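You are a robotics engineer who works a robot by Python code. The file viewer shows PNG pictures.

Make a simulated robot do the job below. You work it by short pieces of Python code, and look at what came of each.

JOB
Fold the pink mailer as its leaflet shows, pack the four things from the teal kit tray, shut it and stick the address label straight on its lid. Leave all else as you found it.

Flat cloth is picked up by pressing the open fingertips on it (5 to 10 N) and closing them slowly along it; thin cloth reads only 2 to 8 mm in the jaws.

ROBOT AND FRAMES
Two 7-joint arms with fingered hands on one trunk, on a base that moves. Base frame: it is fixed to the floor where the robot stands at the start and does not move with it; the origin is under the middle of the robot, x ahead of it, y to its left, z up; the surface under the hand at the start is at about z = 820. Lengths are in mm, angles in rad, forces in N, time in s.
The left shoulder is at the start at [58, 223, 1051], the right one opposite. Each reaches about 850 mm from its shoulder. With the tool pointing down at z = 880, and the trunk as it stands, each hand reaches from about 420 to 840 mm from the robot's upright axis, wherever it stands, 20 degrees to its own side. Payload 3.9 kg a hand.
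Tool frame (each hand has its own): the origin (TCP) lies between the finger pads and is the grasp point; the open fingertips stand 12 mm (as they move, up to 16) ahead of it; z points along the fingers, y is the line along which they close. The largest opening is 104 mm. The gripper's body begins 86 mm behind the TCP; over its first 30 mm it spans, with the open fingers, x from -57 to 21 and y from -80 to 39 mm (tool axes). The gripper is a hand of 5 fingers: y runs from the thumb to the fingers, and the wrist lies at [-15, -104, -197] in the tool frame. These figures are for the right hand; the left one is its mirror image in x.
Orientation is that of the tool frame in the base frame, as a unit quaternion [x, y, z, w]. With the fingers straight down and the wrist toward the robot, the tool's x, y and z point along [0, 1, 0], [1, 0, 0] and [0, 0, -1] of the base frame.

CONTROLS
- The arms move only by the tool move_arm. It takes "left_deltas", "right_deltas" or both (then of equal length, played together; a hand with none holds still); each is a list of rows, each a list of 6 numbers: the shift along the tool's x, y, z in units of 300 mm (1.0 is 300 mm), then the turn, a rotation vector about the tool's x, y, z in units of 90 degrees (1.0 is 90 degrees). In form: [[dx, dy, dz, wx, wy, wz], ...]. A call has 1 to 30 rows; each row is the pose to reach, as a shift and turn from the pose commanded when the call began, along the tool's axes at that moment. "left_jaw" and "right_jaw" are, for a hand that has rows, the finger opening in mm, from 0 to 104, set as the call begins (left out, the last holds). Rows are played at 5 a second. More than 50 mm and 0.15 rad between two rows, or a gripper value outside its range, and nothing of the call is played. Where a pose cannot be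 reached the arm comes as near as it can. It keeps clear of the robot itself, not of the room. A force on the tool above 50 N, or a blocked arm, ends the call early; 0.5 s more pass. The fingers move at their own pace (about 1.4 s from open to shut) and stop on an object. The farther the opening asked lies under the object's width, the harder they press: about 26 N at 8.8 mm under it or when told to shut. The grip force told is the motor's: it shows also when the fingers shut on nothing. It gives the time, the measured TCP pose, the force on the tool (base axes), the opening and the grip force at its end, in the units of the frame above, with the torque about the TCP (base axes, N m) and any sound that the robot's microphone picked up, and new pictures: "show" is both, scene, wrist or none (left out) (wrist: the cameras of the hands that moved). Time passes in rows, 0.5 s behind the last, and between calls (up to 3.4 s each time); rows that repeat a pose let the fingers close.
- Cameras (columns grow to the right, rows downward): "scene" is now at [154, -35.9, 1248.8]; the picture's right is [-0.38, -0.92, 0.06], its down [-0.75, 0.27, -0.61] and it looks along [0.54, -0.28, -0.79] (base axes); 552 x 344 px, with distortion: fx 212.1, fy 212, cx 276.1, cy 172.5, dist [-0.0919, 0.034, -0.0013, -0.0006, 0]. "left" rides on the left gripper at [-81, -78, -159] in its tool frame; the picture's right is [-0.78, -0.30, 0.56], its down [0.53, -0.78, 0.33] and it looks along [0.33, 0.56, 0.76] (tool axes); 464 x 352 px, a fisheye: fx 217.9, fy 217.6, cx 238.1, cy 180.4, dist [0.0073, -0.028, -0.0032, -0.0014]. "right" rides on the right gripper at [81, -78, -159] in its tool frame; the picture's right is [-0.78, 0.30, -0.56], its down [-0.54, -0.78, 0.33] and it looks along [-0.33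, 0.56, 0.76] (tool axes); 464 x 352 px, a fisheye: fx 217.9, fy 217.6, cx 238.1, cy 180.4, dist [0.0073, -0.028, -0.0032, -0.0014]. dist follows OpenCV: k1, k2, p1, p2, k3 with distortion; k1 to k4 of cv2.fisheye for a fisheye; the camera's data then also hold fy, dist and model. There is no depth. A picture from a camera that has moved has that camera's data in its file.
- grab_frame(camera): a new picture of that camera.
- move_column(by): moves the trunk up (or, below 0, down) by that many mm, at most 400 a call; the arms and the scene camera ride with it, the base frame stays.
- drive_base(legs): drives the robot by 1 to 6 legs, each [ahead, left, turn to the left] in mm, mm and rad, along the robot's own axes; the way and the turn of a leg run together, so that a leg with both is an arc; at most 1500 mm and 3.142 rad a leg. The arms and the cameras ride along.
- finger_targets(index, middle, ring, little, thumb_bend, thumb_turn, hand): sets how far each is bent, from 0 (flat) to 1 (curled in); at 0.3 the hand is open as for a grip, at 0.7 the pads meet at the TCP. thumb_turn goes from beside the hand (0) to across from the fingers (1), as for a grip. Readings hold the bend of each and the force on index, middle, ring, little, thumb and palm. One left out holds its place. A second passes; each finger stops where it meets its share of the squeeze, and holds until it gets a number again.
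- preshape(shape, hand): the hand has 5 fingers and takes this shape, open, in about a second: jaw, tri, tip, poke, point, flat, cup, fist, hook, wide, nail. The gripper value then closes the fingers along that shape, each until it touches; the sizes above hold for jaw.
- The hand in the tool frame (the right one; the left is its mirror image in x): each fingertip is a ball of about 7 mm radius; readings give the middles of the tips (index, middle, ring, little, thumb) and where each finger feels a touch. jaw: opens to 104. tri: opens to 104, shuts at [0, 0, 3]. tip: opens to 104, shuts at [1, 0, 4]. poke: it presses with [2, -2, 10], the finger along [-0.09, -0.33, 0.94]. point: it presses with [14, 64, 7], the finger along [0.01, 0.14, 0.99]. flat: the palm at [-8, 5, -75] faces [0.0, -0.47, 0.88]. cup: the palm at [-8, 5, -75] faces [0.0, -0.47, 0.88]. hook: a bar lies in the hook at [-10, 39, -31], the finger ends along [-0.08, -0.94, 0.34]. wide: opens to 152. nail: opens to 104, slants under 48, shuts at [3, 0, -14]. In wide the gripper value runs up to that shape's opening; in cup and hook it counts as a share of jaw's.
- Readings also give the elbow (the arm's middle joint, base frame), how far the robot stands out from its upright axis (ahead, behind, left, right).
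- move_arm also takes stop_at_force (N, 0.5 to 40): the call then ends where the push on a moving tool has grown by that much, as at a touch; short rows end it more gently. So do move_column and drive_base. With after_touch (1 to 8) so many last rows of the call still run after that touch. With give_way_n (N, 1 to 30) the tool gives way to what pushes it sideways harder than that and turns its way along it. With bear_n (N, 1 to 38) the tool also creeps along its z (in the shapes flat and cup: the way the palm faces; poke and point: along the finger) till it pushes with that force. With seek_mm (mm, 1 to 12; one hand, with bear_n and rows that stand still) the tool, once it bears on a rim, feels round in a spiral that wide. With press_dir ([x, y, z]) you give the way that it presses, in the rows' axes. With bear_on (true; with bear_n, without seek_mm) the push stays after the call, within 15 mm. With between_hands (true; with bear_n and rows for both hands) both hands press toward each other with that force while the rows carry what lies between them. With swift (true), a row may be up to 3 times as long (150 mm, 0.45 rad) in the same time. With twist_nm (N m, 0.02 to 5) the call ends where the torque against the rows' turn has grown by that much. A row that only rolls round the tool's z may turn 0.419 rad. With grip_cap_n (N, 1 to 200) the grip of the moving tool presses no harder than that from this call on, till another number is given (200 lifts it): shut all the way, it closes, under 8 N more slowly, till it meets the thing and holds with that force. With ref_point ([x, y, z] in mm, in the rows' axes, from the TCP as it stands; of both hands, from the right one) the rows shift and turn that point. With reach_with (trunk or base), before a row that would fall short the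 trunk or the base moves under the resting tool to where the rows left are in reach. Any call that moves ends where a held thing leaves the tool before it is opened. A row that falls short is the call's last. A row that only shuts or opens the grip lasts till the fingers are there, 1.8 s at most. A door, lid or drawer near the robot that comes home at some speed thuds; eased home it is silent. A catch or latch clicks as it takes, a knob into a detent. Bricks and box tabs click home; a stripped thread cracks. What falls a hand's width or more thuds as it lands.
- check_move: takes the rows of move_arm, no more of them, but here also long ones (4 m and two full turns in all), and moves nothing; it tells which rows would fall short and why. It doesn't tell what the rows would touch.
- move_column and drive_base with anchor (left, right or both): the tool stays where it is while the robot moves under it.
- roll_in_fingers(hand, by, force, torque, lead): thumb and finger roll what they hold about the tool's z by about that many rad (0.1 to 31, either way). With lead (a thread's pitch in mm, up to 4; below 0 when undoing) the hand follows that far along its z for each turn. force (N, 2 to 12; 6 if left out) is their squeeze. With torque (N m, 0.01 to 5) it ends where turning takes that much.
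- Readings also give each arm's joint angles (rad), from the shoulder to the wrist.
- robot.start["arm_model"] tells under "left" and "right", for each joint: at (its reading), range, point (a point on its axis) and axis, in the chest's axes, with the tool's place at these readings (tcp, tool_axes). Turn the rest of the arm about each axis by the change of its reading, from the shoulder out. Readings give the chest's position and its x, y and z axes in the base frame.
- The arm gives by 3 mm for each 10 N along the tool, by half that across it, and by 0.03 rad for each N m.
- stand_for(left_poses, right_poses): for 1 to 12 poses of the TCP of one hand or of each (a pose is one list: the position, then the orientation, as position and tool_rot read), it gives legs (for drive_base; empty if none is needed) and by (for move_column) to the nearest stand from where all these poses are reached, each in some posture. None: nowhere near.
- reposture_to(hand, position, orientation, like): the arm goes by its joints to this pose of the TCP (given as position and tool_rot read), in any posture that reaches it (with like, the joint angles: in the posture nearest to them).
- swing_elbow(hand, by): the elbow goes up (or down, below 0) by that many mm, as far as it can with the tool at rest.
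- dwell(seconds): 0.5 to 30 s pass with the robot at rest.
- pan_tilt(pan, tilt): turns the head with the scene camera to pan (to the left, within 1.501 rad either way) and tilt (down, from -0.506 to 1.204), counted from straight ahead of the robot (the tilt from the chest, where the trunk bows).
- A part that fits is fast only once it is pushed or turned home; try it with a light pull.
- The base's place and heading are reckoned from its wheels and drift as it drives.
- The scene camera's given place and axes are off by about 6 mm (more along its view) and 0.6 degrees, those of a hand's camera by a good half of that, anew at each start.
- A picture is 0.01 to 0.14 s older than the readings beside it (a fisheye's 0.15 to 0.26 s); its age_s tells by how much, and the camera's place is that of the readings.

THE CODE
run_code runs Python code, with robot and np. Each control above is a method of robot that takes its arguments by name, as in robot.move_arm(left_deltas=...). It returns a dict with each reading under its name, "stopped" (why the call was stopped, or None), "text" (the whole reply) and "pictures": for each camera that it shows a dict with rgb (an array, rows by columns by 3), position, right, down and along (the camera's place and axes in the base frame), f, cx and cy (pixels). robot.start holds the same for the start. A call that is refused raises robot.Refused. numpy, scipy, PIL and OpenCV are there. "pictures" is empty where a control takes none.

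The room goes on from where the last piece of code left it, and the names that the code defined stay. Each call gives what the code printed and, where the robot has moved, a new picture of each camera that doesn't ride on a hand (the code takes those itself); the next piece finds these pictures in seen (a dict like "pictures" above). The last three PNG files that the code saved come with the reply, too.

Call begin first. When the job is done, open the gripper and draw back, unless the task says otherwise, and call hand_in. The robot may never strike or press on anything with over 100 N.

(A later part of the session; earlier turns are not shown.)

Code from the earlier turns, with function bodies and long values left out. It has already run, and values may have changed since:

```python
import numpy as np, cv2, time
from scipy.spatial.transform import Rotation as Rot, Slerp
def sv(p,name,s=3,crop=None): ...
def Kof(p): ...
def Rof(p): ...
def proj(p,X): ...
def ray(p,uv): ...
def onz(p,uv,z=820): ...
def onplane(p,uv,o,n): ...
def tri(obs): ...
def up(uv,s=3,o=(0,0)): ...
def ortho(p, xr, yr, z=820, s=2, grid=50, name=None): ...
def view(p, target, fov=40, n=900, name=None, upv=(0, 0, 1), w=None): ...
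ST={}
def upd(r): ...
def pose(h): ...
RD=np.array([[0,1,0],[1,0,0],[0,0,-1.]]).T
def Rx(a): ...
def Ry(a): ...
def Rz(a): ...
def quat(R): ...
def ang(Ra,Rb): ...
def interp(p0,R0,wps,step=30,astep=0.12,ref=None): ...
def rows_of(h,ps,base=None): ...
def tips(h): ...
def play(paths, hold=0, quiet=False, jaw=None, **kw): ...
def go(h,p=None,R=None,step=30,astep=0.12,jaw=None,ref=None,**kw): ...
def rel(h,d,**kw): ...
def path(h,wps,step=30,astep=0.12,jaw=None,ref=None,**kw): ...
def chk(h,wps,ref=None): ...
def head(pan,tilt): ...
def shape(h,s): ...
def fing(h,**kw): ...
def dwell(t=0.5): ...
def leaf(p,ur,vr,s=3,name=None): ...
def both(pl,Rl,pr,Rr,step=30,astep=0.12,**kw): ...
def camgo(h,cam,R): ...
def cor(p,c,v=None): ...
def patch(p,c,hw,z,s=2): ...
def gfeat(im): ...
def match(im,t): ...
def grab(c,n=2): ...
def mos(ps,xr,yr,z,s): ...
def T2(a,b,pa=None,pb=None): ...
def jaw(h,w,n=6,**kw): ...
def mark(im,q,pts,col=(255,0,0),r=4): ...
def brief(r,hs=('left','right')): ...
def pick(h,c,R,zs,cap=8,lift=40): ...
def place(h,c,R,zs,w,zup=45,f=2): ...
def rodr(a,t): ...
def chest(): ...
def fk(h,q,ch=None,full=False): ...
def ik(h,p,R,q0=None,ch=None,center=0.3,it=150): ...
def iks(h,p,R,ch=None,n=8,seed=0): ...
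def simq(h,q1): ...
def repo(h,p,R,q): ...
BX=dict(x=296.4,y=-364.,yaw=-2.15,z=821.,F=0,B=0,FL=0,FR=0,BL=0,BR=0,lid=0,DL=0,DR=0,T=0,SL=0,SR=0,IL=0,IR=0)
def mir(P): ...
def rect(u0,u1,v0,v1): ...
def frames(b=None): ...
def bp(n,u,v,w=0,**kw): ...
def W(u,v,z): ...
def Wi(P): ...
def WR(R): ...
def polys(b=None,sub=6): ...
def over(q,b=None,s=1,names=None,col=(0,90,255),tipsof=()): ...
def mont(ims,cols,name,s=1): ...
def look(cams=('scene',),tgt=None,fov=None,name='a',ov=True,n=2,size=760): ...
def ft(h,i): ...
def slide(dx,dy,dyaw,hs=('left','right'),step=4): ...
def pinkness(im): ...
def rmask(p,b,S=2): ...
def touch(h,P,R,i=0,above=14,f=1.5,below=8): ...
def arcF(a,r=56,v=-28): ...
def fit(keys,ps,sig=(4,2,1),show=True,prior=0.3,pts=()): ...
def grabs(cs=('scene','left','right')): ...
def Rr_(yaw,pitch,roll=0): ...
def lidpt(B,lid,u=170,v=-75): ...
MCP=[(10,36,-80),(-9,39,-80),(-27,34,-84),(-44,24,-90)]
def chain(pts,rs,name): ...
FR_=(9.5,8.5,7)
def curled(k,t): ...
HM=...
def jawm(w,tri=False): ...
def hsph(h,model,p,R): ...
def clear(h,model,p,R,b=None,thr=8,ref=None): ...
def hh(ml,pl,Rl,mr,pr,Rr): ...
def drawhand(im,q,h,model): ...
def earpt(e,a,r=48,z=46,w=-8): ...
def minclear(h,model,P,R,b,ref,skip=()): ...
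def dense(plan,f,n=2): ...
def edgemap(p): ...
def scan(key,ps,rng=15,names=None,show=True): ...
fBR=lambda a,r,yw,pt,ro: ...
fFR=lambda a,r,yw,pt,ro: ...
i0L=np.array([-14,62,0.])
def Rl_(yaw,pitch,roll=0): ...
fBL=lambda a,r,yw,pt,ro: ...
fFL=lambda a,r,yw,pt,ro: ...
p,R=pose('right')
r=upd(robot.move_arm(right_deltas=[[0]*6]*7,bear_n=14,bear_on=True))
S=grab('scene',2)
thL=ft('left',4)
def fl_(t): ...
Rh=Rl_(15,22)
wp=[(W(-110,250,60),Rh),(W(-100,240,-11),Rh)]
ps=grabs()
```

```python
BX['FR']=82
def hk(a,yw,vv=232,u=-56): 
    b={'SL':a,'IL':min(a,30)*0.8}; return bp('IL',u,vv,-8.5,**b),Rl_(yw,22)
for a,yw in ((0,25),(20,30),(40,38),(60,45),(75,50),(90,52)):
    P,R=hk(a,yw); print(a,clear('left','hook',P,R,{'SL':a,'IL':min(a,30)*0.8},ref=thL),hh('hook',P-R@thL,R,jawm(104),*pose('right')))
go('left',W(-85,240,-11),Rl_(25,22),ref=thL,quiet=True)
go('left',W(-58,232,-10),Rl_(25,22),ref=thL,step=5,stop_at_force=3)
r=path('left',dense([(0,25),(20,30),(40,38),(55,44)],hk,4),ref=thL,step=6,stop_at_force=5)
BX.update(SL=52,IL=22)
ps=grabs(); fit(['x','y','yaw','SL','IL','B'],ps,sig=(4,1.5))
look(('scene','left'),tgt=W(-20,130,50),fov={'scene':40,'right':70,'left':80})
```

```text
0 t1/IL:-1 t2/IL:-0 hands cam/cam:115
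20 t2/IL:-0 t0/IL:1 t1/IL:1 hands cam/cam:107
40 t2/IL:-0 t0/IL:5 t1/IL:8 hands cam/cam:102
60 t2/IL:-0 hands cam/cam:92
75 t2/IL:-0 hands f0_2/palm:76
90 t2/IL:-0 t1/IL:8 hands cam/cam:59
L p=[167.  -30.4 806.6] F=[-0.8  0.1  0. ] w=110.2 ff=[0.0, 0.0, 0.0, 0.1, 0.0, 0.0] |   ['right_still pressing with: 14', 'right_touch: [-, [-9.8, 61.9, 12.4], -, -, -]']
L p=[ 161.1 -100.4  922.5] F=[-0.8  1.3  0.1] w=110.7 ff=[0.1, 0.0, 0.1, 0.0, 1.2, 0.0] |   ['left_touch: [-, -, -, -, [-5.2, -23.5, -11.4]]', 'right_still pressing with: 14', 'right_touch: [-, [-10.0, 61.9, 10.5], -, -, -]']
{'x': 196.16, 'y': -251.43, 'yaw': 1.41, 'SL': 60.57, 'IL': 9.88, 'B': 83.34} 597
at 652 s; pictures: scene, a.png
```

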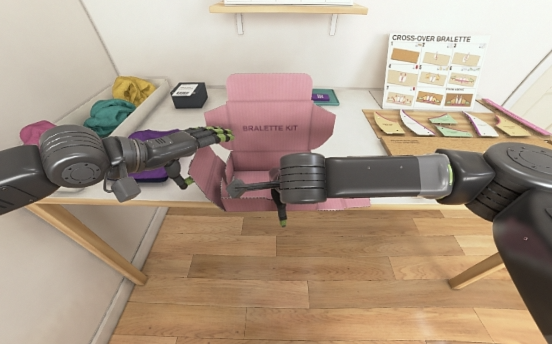

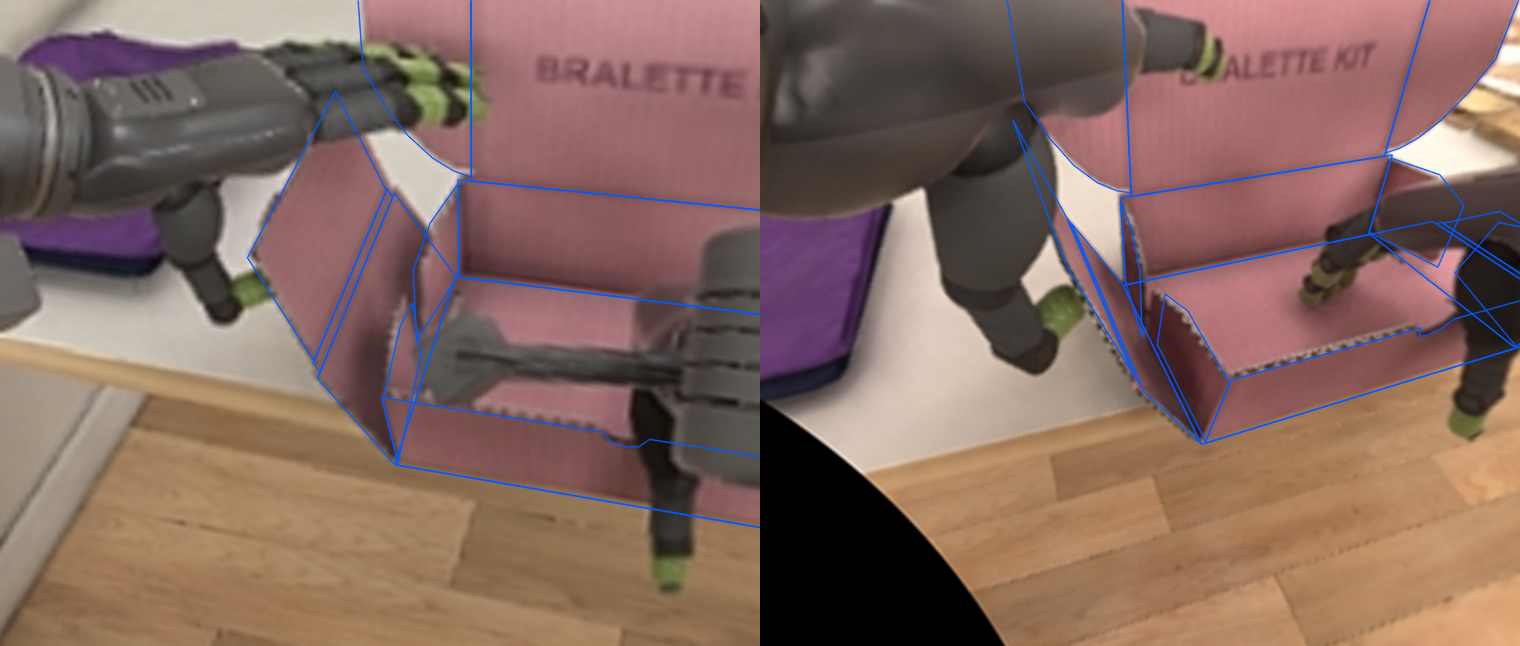

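```python
def hk2(a,il,yw,vv=230,u=-52): return bp('IL',u,vv,-8.5,SL=a,IL=il),Rl_(yw,22)
r=path('left',dense([(61,10,44),(75,11,48),(90,12,52),(90,24,52)],hk2,3),ref=thL,step=5,stop_at_force=5)
BX.update(SL=90,IL=22)
ps=grabs(); fit(['x','y','yaw','SL','IL','B'],ps,sig=(4,1.5))
look(('scene','left'),tgt=W(-20,110,60),fov={'scene':40,'right':70,'left':80},name='b')
r=path('left',[hk2(75,5,48),hk2(55,0,44),hk2(40,0,40),(W(-100,240,110),Rl_(40,22))],ref=thL,step=8)
BX.update(SL=58,IL=0)
ps=grabs(); fit(['x','y','yaw','SL','IL','B'],ps,sig=(4,1.5))
look(('scene','left'),tgt=W(-20,110,60),fov={'scene':40,'right':70,'left':80})
```

```text
L p=[ 163.8 -175.8  933.7] F=[-1.3  2.  -1.2] w=111.5 ff=[0.1, 0.0, 0.0, 0.0, 2.3, 0.0] |   ['left_touch: [-, -, -, -, [-5.7, -24.5, -6.8]]', 'right_still pressing with: 14', 'right_touch: [-, [-10.2, 62.2, 11.5], -, -, -]']
{'x': 199.36, 'y': -250.17, 'yaw': 0.83, 'SL': 95.43, 'IL': 19.73, 'B': 84.11} 726
L p=[118.5 -32.4 925.2] F=[-0.3  0.9 -0.2] w=110.3 ff=[0.1, 0.0, 0.0, 0.1, 0.0, 0.0] |   ['right_still pressing with: 14', 'right_touch: [-, [-9.8, 62.0, 11.1], -, -, -]']
{'x': 197.24, 'y': -251.72, 'yaw': 1.55, 'SL': 64.5, 'IL': -10.31, 'B': 83.56} 541
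at 671 s; pictures: scene, b.png, a.png
```

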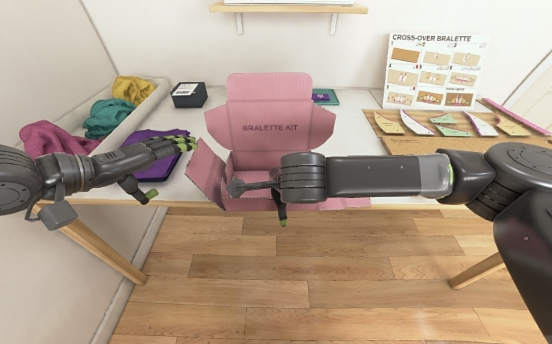

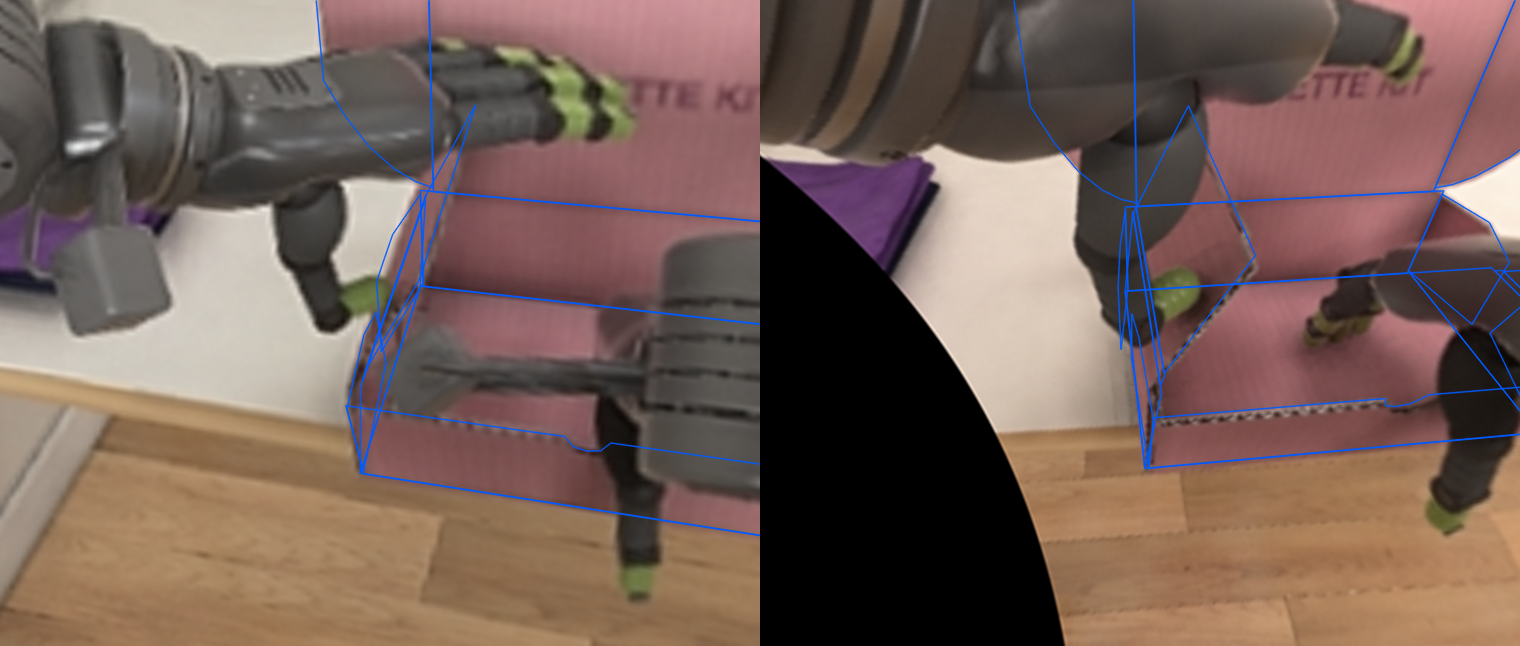

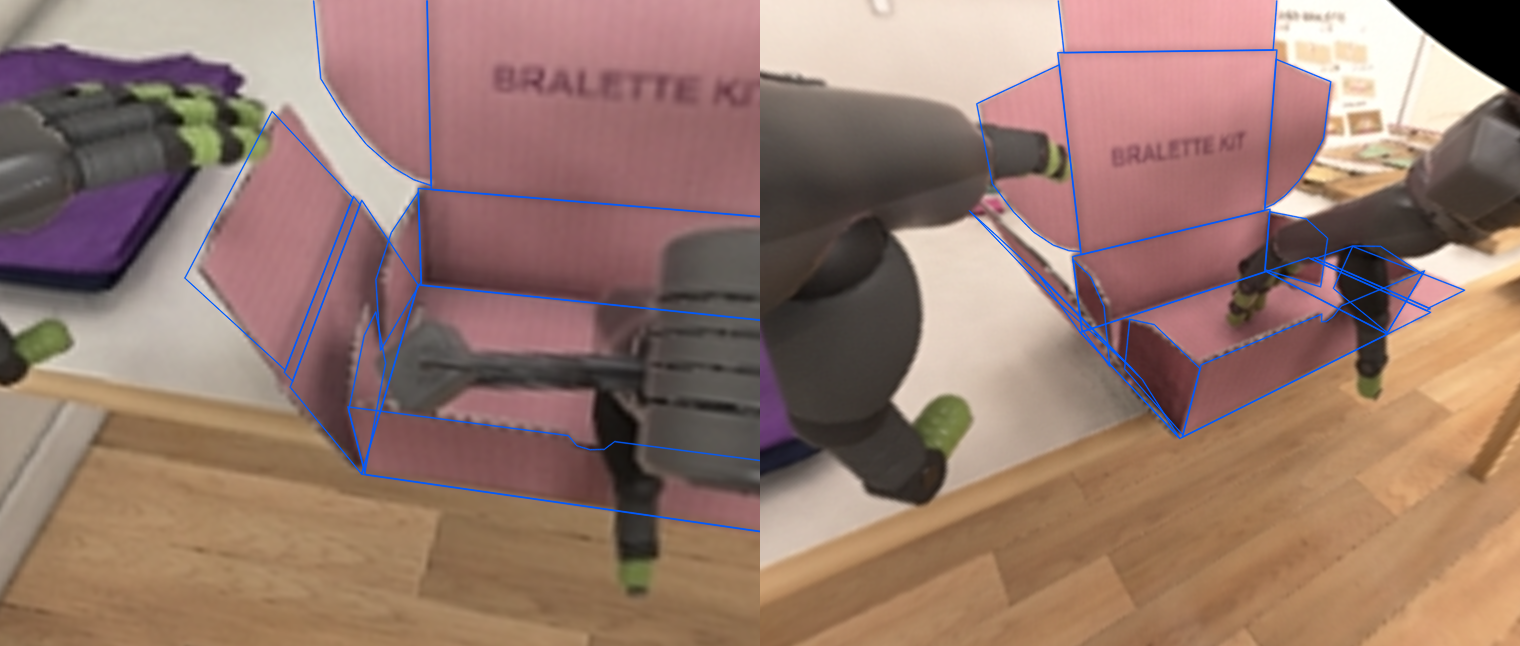

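```python
BX.update(SL=61,IL=0)
go('left',W(-110,270,150),Rl_(45,15),ref=thL,quiet=True)
rel('right',(0,0,16),step=3,quiet=True)
go('right',W(-90,-45,22),Rz(-2)@RD,step=8,quiet=True); print(Wi(tips('right')))
p,R=pose('right'); r=go('right',p+[-42,0,0],R,step=4); print(Wi(tips('right')))
go('right',p+[0,0,0],R,step=8,quiet=True)
ps=grabs(); BX['x']-=10; BX['yaw']-=3; fit(['x','y','yaw'],ps,sig=(6,3,1.5))
print(bp('IR',-66,-232))
look(('scene','left'),tgt=W(0,0,40),fov={'scene':70,'right':70,'left':90})
```

```text
off target right [-1.3 -1.9 -8. ] 0.037
[[ -31.65   -40.496   19.543]
 [ -31.595  -57.729   18.499]
 [ -32.313  -74.027   22.652]
 [ -34.099  -90.005   42.001]
 [-148.179  -38.895   20.974]]
R p=[  66.8 -297.9  841.5] F=[-0.6 -0.5 -0.6] w=94.6 ff=[0.4, 0.0, 0.1, 0.1, 0.0, 0.1] |   ['right_touch: [[8.7, 34.6, -45.1], -, -, -, -]']
[[ -73.988  -40.09    19.723]
 [ -73.459  -56.958   17.799]
 [ -74.124  -73.229   22.069]
 [ -77.103  -88.604   40.725]
 [-190.092  -38.434   20.344]]
{'x': 188.36, 'y': -253.16, 'yaw': -2.25} 469
[ 113.303 -482.39   821.5  ]
at 685 s; pictures: scene, a.png
```

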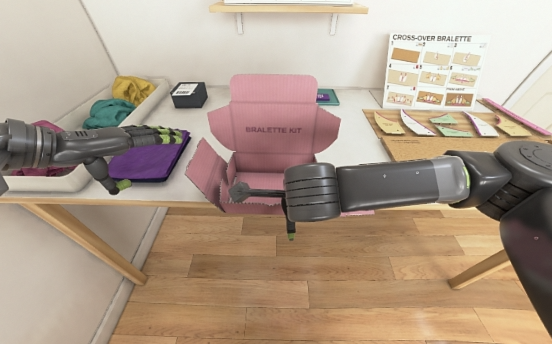

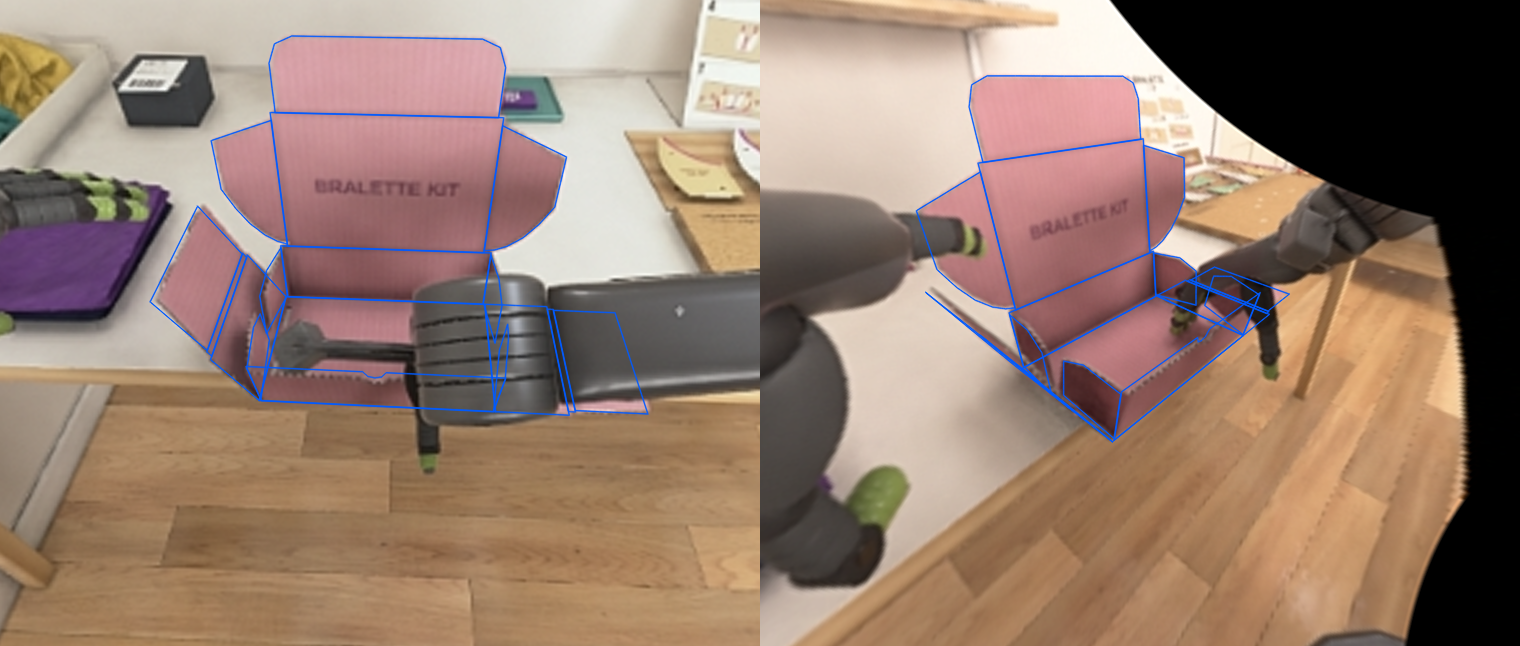

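```python
rel('right',(10,0,95),step=12,quiet=True)
go('right',W(-60,-260,120),Rr_(35,15),quiet=True)
shape('right','nail'); jaw('right',40,8,grip_cap_n=200)
for i in range(2): fing('right',index=0,middle=0,ring=0,little=0); dwell(0.6)
shape('left','jaw'); jaw('left',104,4)
wp=[(W(-90,180,190),Rl_(30,5)),(W(-50,20,170),Rl_(8,0)),(W(-50,20,24),Rl_(8,0))]
print(chk('left',wp)[:80],[clear('left',jawm(104),P,R) for P,R in interp(*pose('left'),wp,40,0.3)])
path('left',wp,step=20,quiet=True); go('left',*wp[-1],quiet=True)
go('left',W(-50,20,8),Rl_(8,0),step=1.5,stop_at_force=2)
r=upd(robot.move_arm(left_deltas=[[0]*6]*7,bear_n=14,bear_on=True)); brief(r,['left'])
th=ft('right',4); print(ST['right_fingertips'])
path('right',[(W(-115,-250,60),Rr_(25,22)),(W(-100,-240,-11),Rr_(25,22))],ref=th,step=15)
ps=grabs(); fit(['x','y','yaw','B'],ps,sig=(3,1.5)); BX['FR']=82
for k in ('F','FR','BR','DR'): scan(k,ps,rng=10)
look(('scene','right'),tgt=W(-30,-150,30),fov={'scene':50,'right':90,'left':90})
```

```text
every row is in reach
left fingertips at the last pose, as now bent (base frame) ['', '', '', '', '', '', '', '', '', '', 't0/F:6']
L p=[ 137.5 -231.   835. ] F=[-0.6 -0.8  1.7] w=95.3 ff=[0.1, 1.7, 0.1, 0.0, 0.1, 0.1] |  STOP stopped in row 9 (left hand): the force on the tool changed by as much ['left_touch: [-, [9.0, 61.9, 12.4], -, -, -]']
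L p=[ 138.1 -231.7  833.1] F=[-5.   1.6 13.4] w=94.0 ff=[0.0, 14.1, 0.0, 0.0, 0.0, 0.1] |   ['left_mean force: [-2.77, 0.7, 10.39]', 'left_still pressing with: 14', 'left_touch: [-, [8.9, 62.3, 11.3], -, -, -]', 'right_mean force: [0.01, -0.22, 0.01]']
[[11.5, 96.0, -25.1], [-11.2, 106.5, -19.7], [-33.1, 97.6, -24.1], [-54.4, 75.6, -35.7], [0.9, -28.0, -15.5]]
R p=[ 109.2 -476.3  806.4] F=[ 0.2 -0.5 -0.5] w=110.0 ff=[0.1, 0.0, 0.1, 0.1, 0.0, 0.1] |   ['left_still pressing with: 14', 'left_touch: [-, [9.1, 62.4, 11.1], -, -, -]']
{'x': 190.5, 'y': -253.76, 'yaw': -2.38, 'B': 84.28} 484
F 80.5 per cam [80.  79.5 82. ] [0.06 0.17 0.03]
FR 80.5 per cam [88.  81.  79.5] [0.1  0.41 0.22]
BR 84.0 per cam [82.5 84.  74.5] [0.2  0.33 0.23]
DR 22.0 per cam [19.5 17.5 22. ] [0.02 0.   0.23]
at 718 s; pictures: scene, a.png
```

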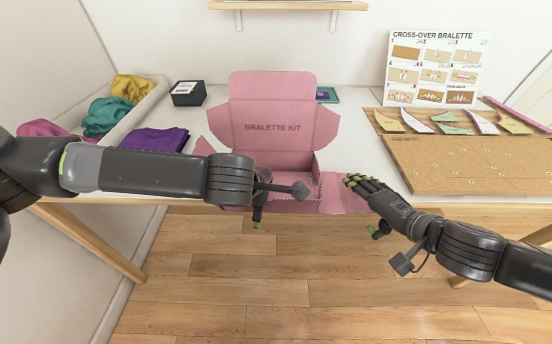

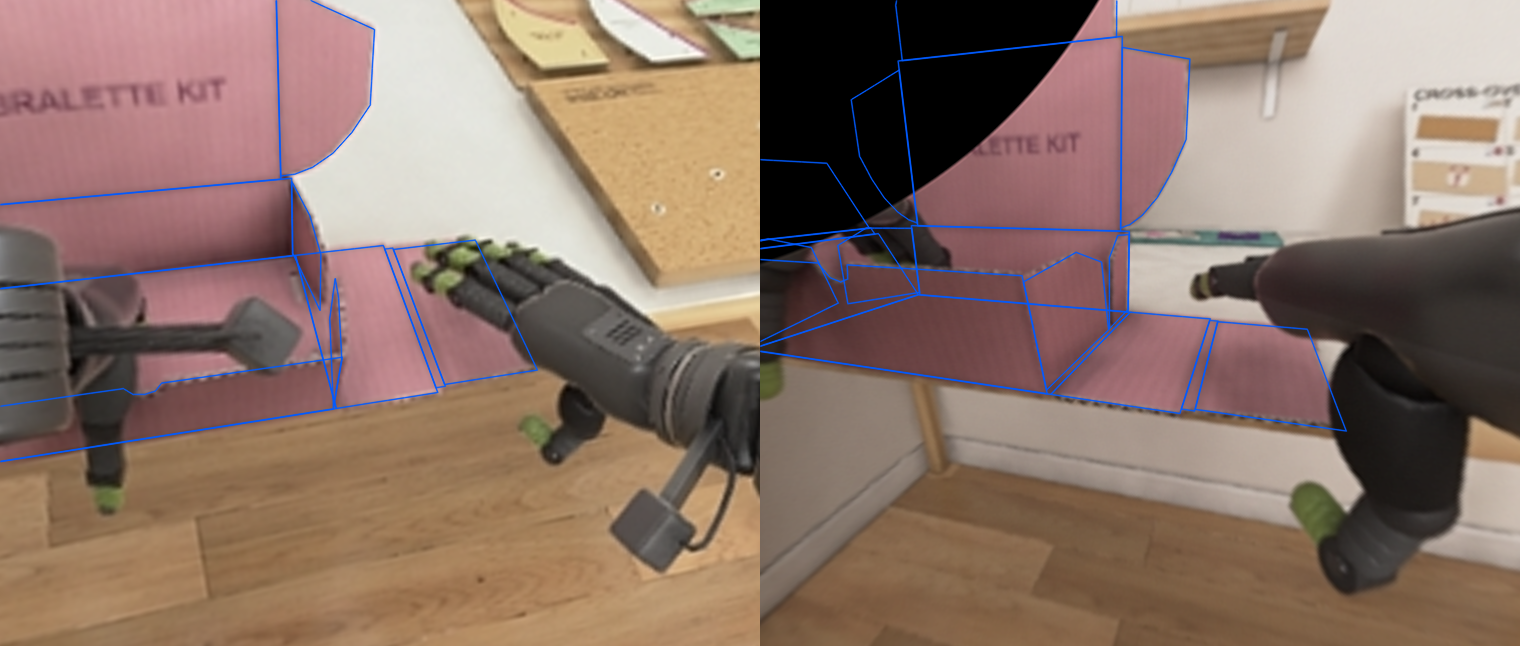

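```python
BX['DR']=19
def hkR(a,il,yw,vv=231,u=-55): return bp('IR',u,-vv,-8.5,SR=a,IR=il),Rr_(yw,22)
go('right',W(-58,-232,-10),Rr_(25,22),ref=th,step=5,stop_at_force=3)
r=path('right',dense([(0,0,25),(20,8,30),(40,11,38),(58,11,44)],hkR,4),ref=th,step=6,stop_at_force=4)
BX.update(SR=58,IR=11)
ps=grabs(); fit(['x','y','yaw','SR','IR','B','DR'],ps,sig=(4,1.5))
look(('scene','right'),tgt=W(20,-130,70),fov={'scene':40,'right':70,'left':80})
```

```text
R p=[ 153.5 -471.8  805. ] F=[ 0.4 -0.2  0.2] w=110.0 ff=[0.0, 0.0, 0.0, 0.0, 0.0, 0.0] |   ['left_still pressing with: 14', 'left_touch: [-, [9.3, 62.0, 11.6], -, -, -]']
R p=[ 152.  -407.2  919.6] F=[ 0.9 -0.7 -1.1] w=110.7 ff=[0.0, 0.1, 0.1, 0.0, 1.0, 0.0] |   ['left_still pressing with: 14', 'left_touch: [-, [10.2, 61.7, 11.8], -, -, [-3.1, -30.8, -57.1]]', 'right_touch: [-, -, -, -, [5.8, -24.3, -13.6]]']
{'x': 190.48, 'y': -253.64, 'yaw': -3.08, 'SR': 56.86, 'IR': 11.3, 'B': 83.71, 'DR': 27.98} 550
at 733 s; pictures: scene, a.png
```

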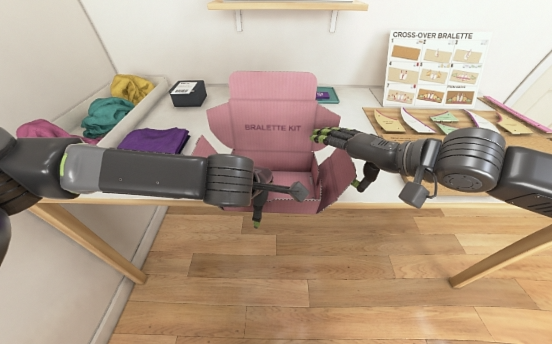

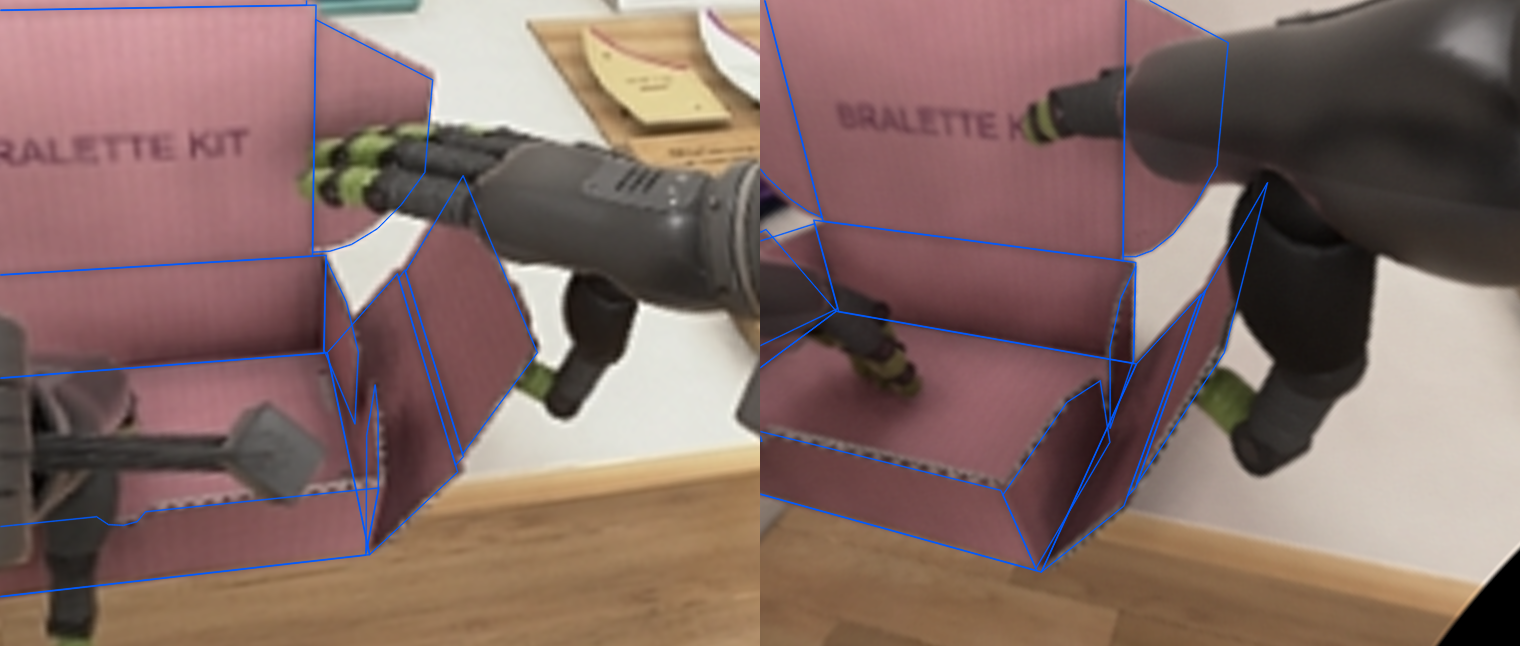

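```python
BX['DR']=19
r=path('right',dense([(58,11,44),(75,11,48),(88,12,52)],lambda a,il,yw:hkR(a,il,yw,230,-52),4),ref=th,step=5,stop_at_force=4)
BX.update(SR=87,IR=12)
ps=grabs(); fit(['x','y','yaw','SR','IR','B'],ps,sig=(4,1.5))
look(('scene','left'),tgt=W(20,-110,70),fov={'scene':40,'right':70,'left':80},ov=False)
```

```text
R p=[ 153.9 -340.6  936.4] F=[-0.5 -1.6  0.8] w=110.7 ff=[0.0, 0.1, 0.0, 0.1, 1.3, 0.1] |   ['left_still pressing with: 14', 'left_touch: [-, [9.3, 61.8, 11.1], -, -, -]', 'right_touch: [-, -, -, -, [6.8, -24.3, -8.1]]']
{'x': 190.25, 'y': -253.87, 'yaw': -3.51, 'SR': 87.24, 'IR': 17.18, 'B': 79.3} 507
at 742 s; pictures: scene, a.png
```

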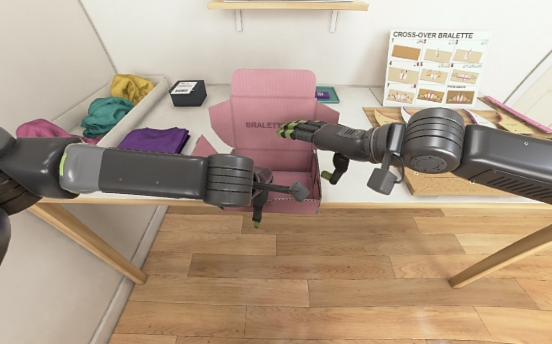

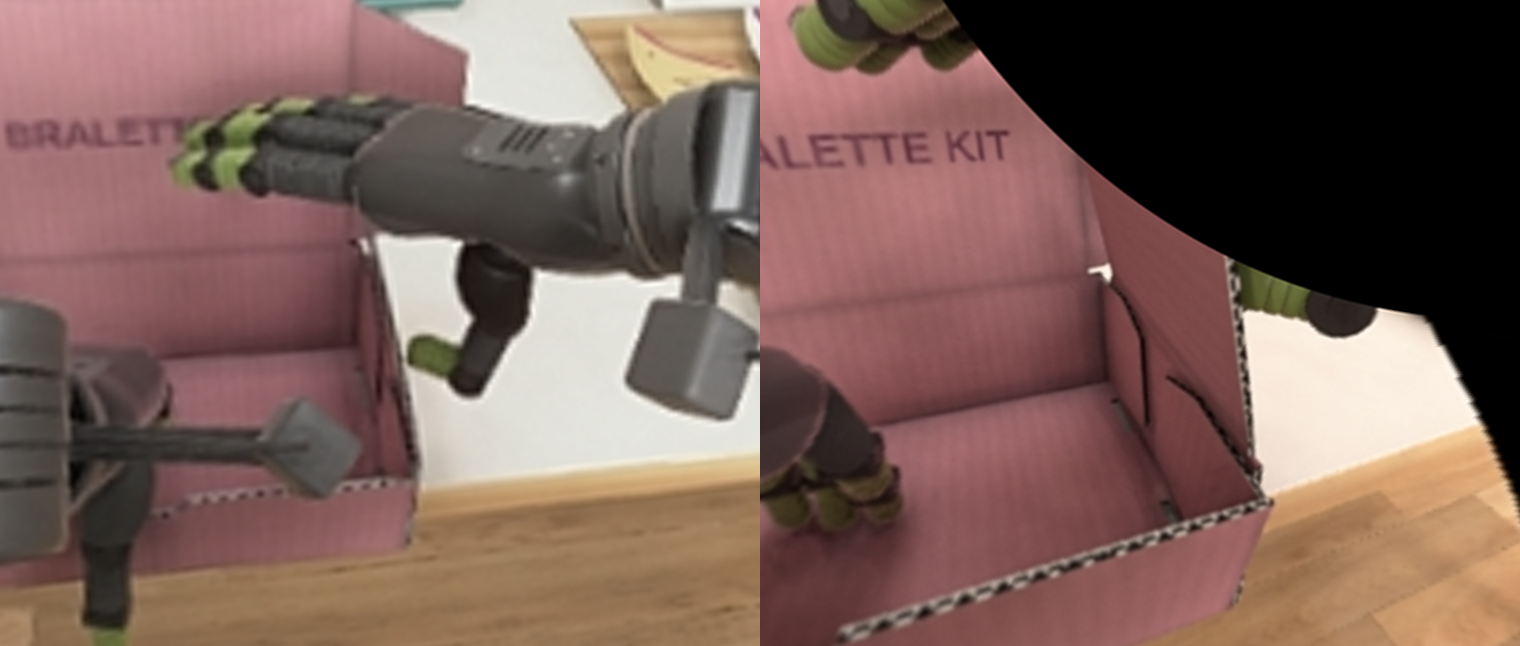

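```python
path('right',[hkR(90,22,52,230,-52)],ref=th,step=4,stop_at_force=4)
path('right',[hkR(75,5,48),hkR(55,0,44),hkR(42,0,40),(W(-90,-260,120),Rr_(50,22))],ref=th,step=8,quiet=True)
shape('right','jaw'); jaw('right',104,4,grip_cap_n=200)
BX.update(SR=60,IR=0,B=82)
ps=grabs(); fit(['x','y','yaw','SR','B'],ps,sig=(4,1.5)); scan('F',ps)
def rollpose(side,S,phi,w,pitch,r=48,u=-8):
    sg=1 if side=='L' else -1
    R=(Rl_ if side=='L' else Rr_)(90,pitch)
    P=bp('I'+side,u,sg*(187.5+r),-8.5,**{'S'+side:S,'I'+side:phi})
    return P-R@np.array([0,w/2+7,4.]),R
def thumbat(p,R,w): return Wi(p+R@np.array([0,-w/2-7,3.]))
planR=[(50,0,104,25),(65,5,104,25),(80,12,104,25),(90,20,104,25),(90,45,104,25),(90,70,104,25),(90,85,80,27),(90,90,57,27),(90,105,55,20),(90,120,49,12),(90,135,43,4),(90,150,33,0),(90,165,22,-3),(90,180,10,-3)]
for S,phi,w,pt in planR:
    p,R=rollpose('R',S,phi,w,pt)
    print(S,phi,w,np.round(Wi(p)),'thumb',np.round(thumbat(p,R,w)),clear('right',jawm(w),p,R,{'SR':S,'IR':phi},thr=4),hh(jawm(104),*pose('left'),jawm(w),p,R))
print(chk('right',[rollpose('R',*x) for x in planR])[:150])
```

```text
R p=[ 154.1 -332.8  934. ] F=[ 0.  -1.8 -0.1] w=111.3 ff=[0.1, 0.1, 0.1, 0.1, 1.7, 0.0] |   ['left_still pressing with: 14', 'left_touch: [-, [10.2, 62.5, 11.8], -, -, -]', 'right_touch: [-, -, -, -, [6.0, -24.6, -7.9]]']
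{'x': 191.38, 'y': -254.1, 'yaw': -3.24, 'SR': 63.35, 'B': 78.74} 525
F 81.0 per cam [80.5 81.  80. ] [0.06 0.21 0.03]
50 0 104 [  -8. -253.   69.] thumb [  -8. -305.   41.] f1_1/IR:-7 f0_1/IR:-7 f1_2/IR:-5 f2_1/IR:-5 f0_2/IR:-5 f2_2/IR:-4 f3_2/IR:-4 hands palm/f0_2:182
65 5 104 [  -8. -224.   90.] thumb [  -8. -276.   63.] f1_1/IR:-1 f0_1/IR:-0 f1_2/IR:1 f0_2/IR:1 f2_2/IR:1 f2_1/IR:1 f3_2/IR:2 hands palm/f0_2:154
80 12 104 [  -8. -187.  102.] thumb [  -8. -239.   75.] f0_2/IR:1 f1_2/IR:1 f2_2/IR:2 hands palm/f0_2:119
90 20 104 [  -8. -158.  103.] thumb [  -8. -210.   75.] f0_2/IR:1 f1_2/IR:1 f2_2/IR:3 hands palm/f0_2:92
90 45 104 [  -8. -137.   95.] thumb [  -8. -189.   67.] f0_2/IR:1 f1_2/IR:1 hands palm/f0_2:69
90 70 104 [  -8. -122.   78.] thumb [  -8. -174.   51.] f0_2/IR:1 f1_2/IR:1 hands palm/f0_2:51
90 85 80 [  -8. -105.   70.] thumb [  -8. -145.   46.] f0_2/IR:1 f1_2/IR:1 hands palm/f0_2:46
90 90 57 [ -8. -93.  71.] thumb [  -8. -124.   52.] t2/FR:-4 f0_2/IR:1 f1_2/IR:1 t2/SR:2 hands palm/f0_2:45
90 105 55 [ -8. -93.  62.] thumb [  -8. -124.   47.] t2/FR:-4 f0_2/IR:1 f1_2/IR:1 t2/SR:3 t1/FR:4 f2_2/IR:4 hands palm/f0_1:42
90 120 49 [ -8. -93.  54.] thumb [  -8. -123.   44.] t2/FR:-5 f0_2/IR:1 f1_2/IR:1 t1/FR:1 t2/SR:2 f2_2/IR:4 hands palm/f0_0:41
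90 135 43 [ -8. -95.  47.] thumb [  -8. -123.   42.] t2/FR:-5 t1/FR:-0 f0_2/IR:1 f1_2/IR:1 t2/SR:2 f2_2/IR:3 hands palm/f0_0:39
90 150 33 [ -8. -98.  38.] thumb [  -8. -122.   35.] t2/FR:-7 t1/FR:-3 t2/SR:0 f0_2/IR:1 f1_2/IR:1 f2_2/IR:3 hands palm/f0_0:43
90 165 22 [  -8. -103.   32.] thumb [  -8. -121.   30.] t2/FR:-8 t1/FR:-4 t2/SR:-0 f0_2/IR:1 f1_2/IR:1 f2_2/IR:2 hands palm/palm:42
90 180 10 [  -8. -109.   27.] thumb [  -8. -121.   24.] t2/FR:-8 t1/FR:-3 t2/SR:0 f0_2/IR:1 f1_2/IR:1 f2_2/IR:1 f3_2/IR:1 hands palm/palm:47
every row is in reach
right fingertips at the last pose, as now bent (base frame): [[175.0, -305.0, 840.0], [192.0, -306.0, 839.0], [208.0, -305.0, 84
at 755 s; pictures: scene
```

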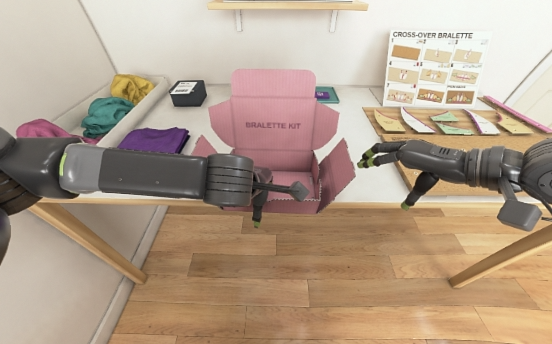

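```python
p,R=rollpose('R',48,0,104,25)
path('right',[(p+[0,-10,25],R),(p,R)],step=15,quiet=True)
f=lambda S,phi,w,pt:rollpose('R',S,phi,w,pt)
r=path('right',dense(planR[:6],f,4),step=5,stop_at_force=7)
BX.update(SR=90,IR=68)
ps=grabs(); fit(['x','y','yaw','B'],ps,sig=(3,1.5)); scan('IR',ps,rng=20); scan('F',ps)
look(('scene','left','right'),tgt=W(0,-100,60),fov={'scene':35,'right':70,'left':70})
```

```text
R p=[ 177.5 -378.9  900.8] F=[-0.6 -1.   2.2] w=101.9 ff=[0.1, 2.2, 0.1, 0.0, 0.1, 0.0] |   ['left_still pressing with: 14', 'left_touch: [-, [9.7, 61.9, 11.2], -, -, -]', 'right_touch: [-, [-8.4, 63.2, 12.2], -, -, -]']
  off target right [ 1.  -3.7  2.4] 0.006
{'x': 191.85, 'y': -253.6, 'yaw': -3.23, 'B': 78.77} 551
IR 66.0 per cam [65.5 66.5 85.5] [0.2  0.36 0.02]
F 80.0 per cam [80.5 80.  81. ] [0.03 0.15 0.04]
at 772 s; pictures: scene, a.png
```

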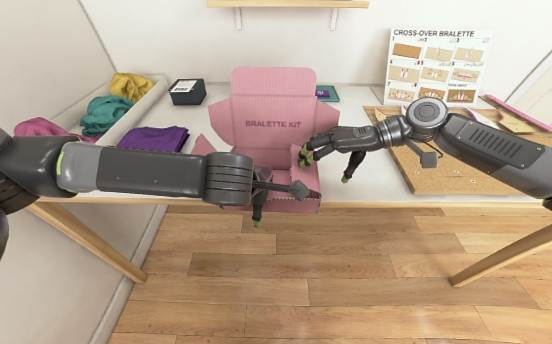

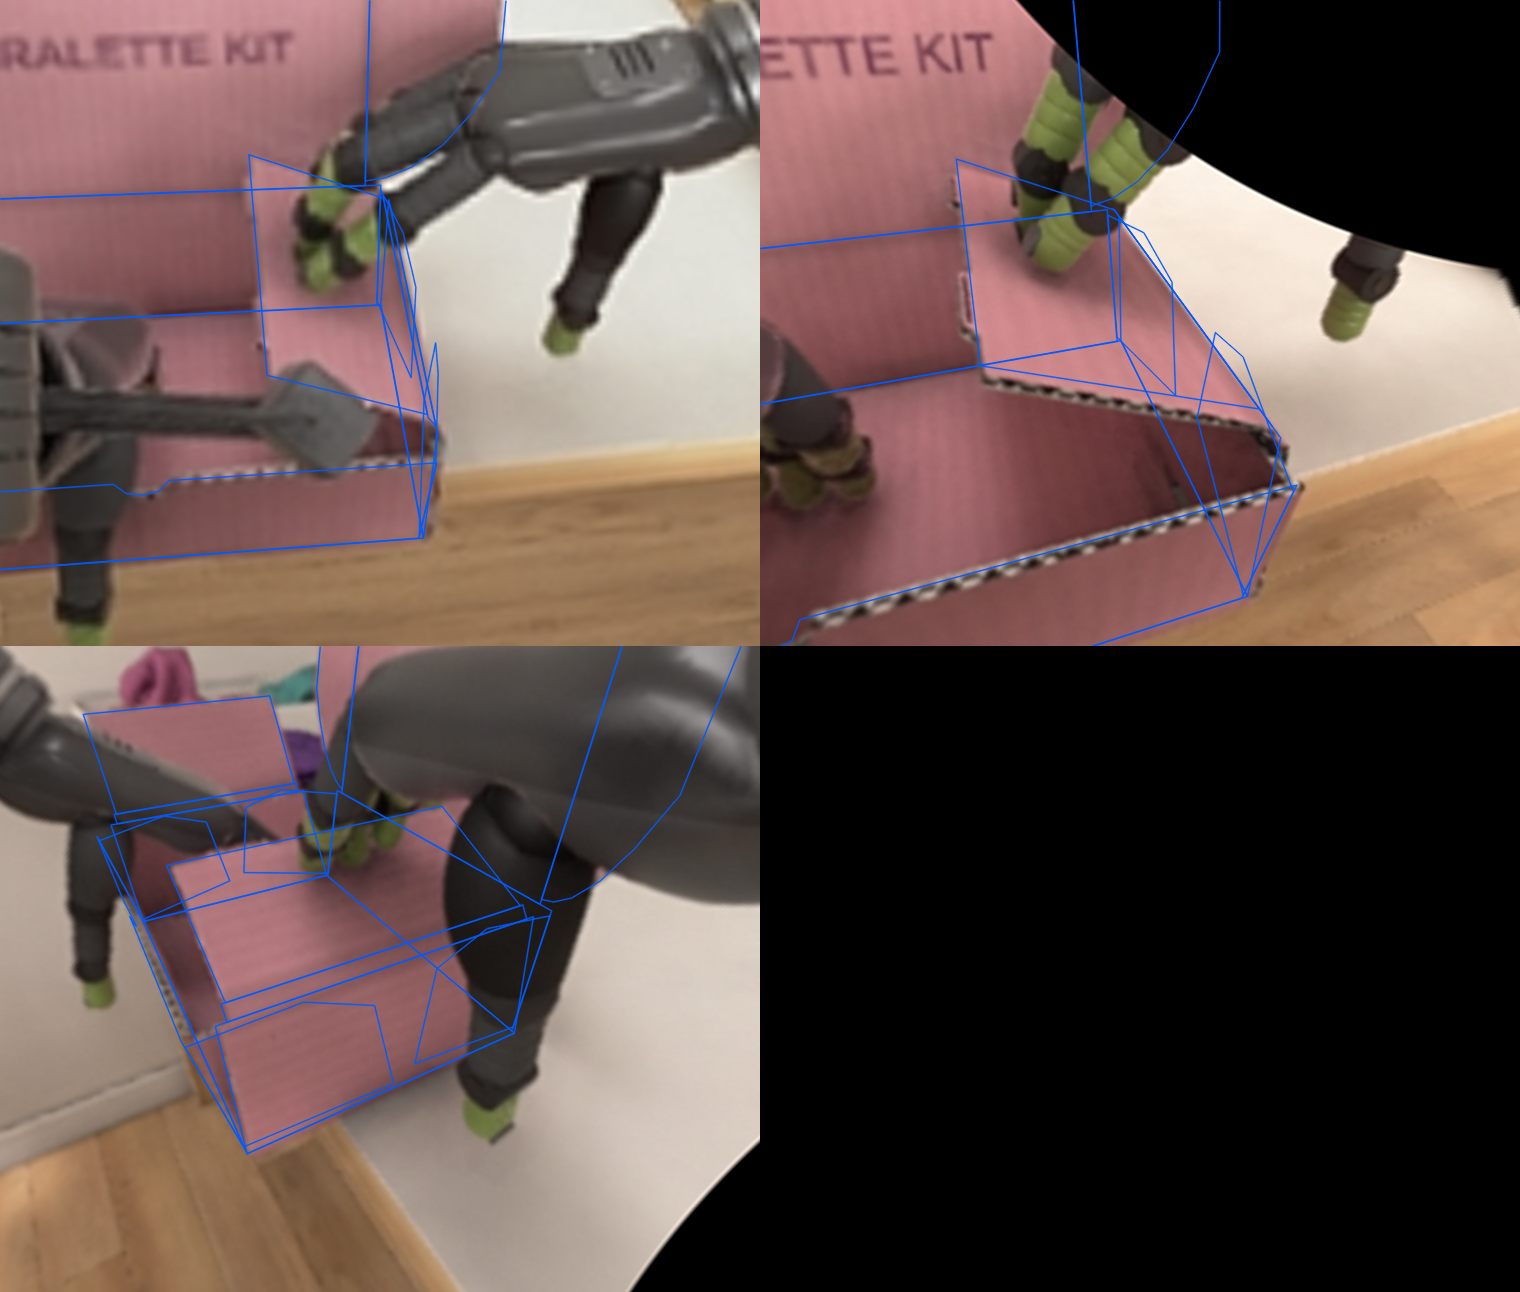

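```python
def rollstep(side,S,phi,w,pt,r=48,n=2,dp=(0,0,0),**kw):
    h='left' if side=='L' else 'right'
    p,R=rollpose(side,S,phi,w,pt,r); p=p+np.asarray(dp); p0,R0=pose(h)
    rv=Rot.from_matrix(R0.T@R).as_rotvec()
    ps=[(p0+(p-p0)*i/n,R0@Rot.from_rotvec(rv*i/n).as_matrix()) for i in range(1,n+1)]
    r=play({h:ps},jaw={h:w},hold=1,quiet=True,**kw)
    t=Wi(tips(h)); snd=[l for l in r['text'].split('\n') if 'sound' in l or 'hear' in l or 'click' in l]
    print(phi,'w',ST[h+'_width'],'F',np.round(ST[h+'_force'],1),'ff',ST[h+'_finger forces'],'mid',np.round(t[1]),'th',np.round(t[4]),snd)
    return r
for x in [(90,76,90,26),(90,82,75,27),(90,88,62,27),(90,95,56,25),(90,105,54,20),(90,113,51,16),(90,120,48,12)]: rollstep('R',*x)
BX.update(IR=118)
ps=grabs(); fit(['x','y','yaw','B'],ps,sig=(3,1.5)); scan('IR',ps,rng=20); scan('F',ps)
look(('scene','left','right'),tgt=W(0,-100,50),fov={'scene':35,'right':70,'left':70})
```

```text
76 w 89.1 F [0.2 0.1 1. ] ff [0.1, 1.5, 0.1, 0.1, 0.0, 0.1] mid [  4. -63.  93.] th [  -8. -157.   48.] []
82 w 74.2 F [ 0.5 -0.2  2.2] ff [0.1, 1.9, 0.0, 0.0, 0.0, 0.0] mid [  4. -59.  92.] th [  -7. -140.   51.] []
88 w 61.8 F [-0.4  0.4  1.4] ff [0.0, 2.1, 0.1, 0.1, 0.1, 0.0] mid [  2. -61.  85.] th [  -8. -128.   51.] []
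95 w 55.9 F [ 0.5 -0.3  2.4] ff [0.1, 2.0, 0.1, 0.0, 0.0, 0.1] mid [  2. -59.  80.] th [  -9. -125.   51.] []
105 w 54.9 F [-1.2  0.   2. ] ff [0.0, 2.9, 0.0, 0.1, 0.0, 0.0] mid [  3. -57.  71.] th [  -8. -124.   47.] []
113 w 51.7 F [0.6 0.6 2.5] ff [0.4, 2.6, 0.1, 0.1, 0.0, 0.0] mid [  3. -59.  62.] th [  -8. -126.   45.] []
120 w 47.7 F [0.5 1.4 2.9] ff [0.2, 2.6, 0.0, 0.0, 0.0, 0.0] mid [  3. -61.  57.] th [  -8. -123.   44.] []
{'x': 190.35, 'y': -253.54, 'yaw': -3.2, 'B': 81.35} 471
IR 118.5 per cam [138.  119.  118.5] [0.02 0.12 0.04]
F 80.5 per cam [83.  80.5 94.5] [0.05 0.13 0.02]
at 786 s; pictures: scene, a.png
```

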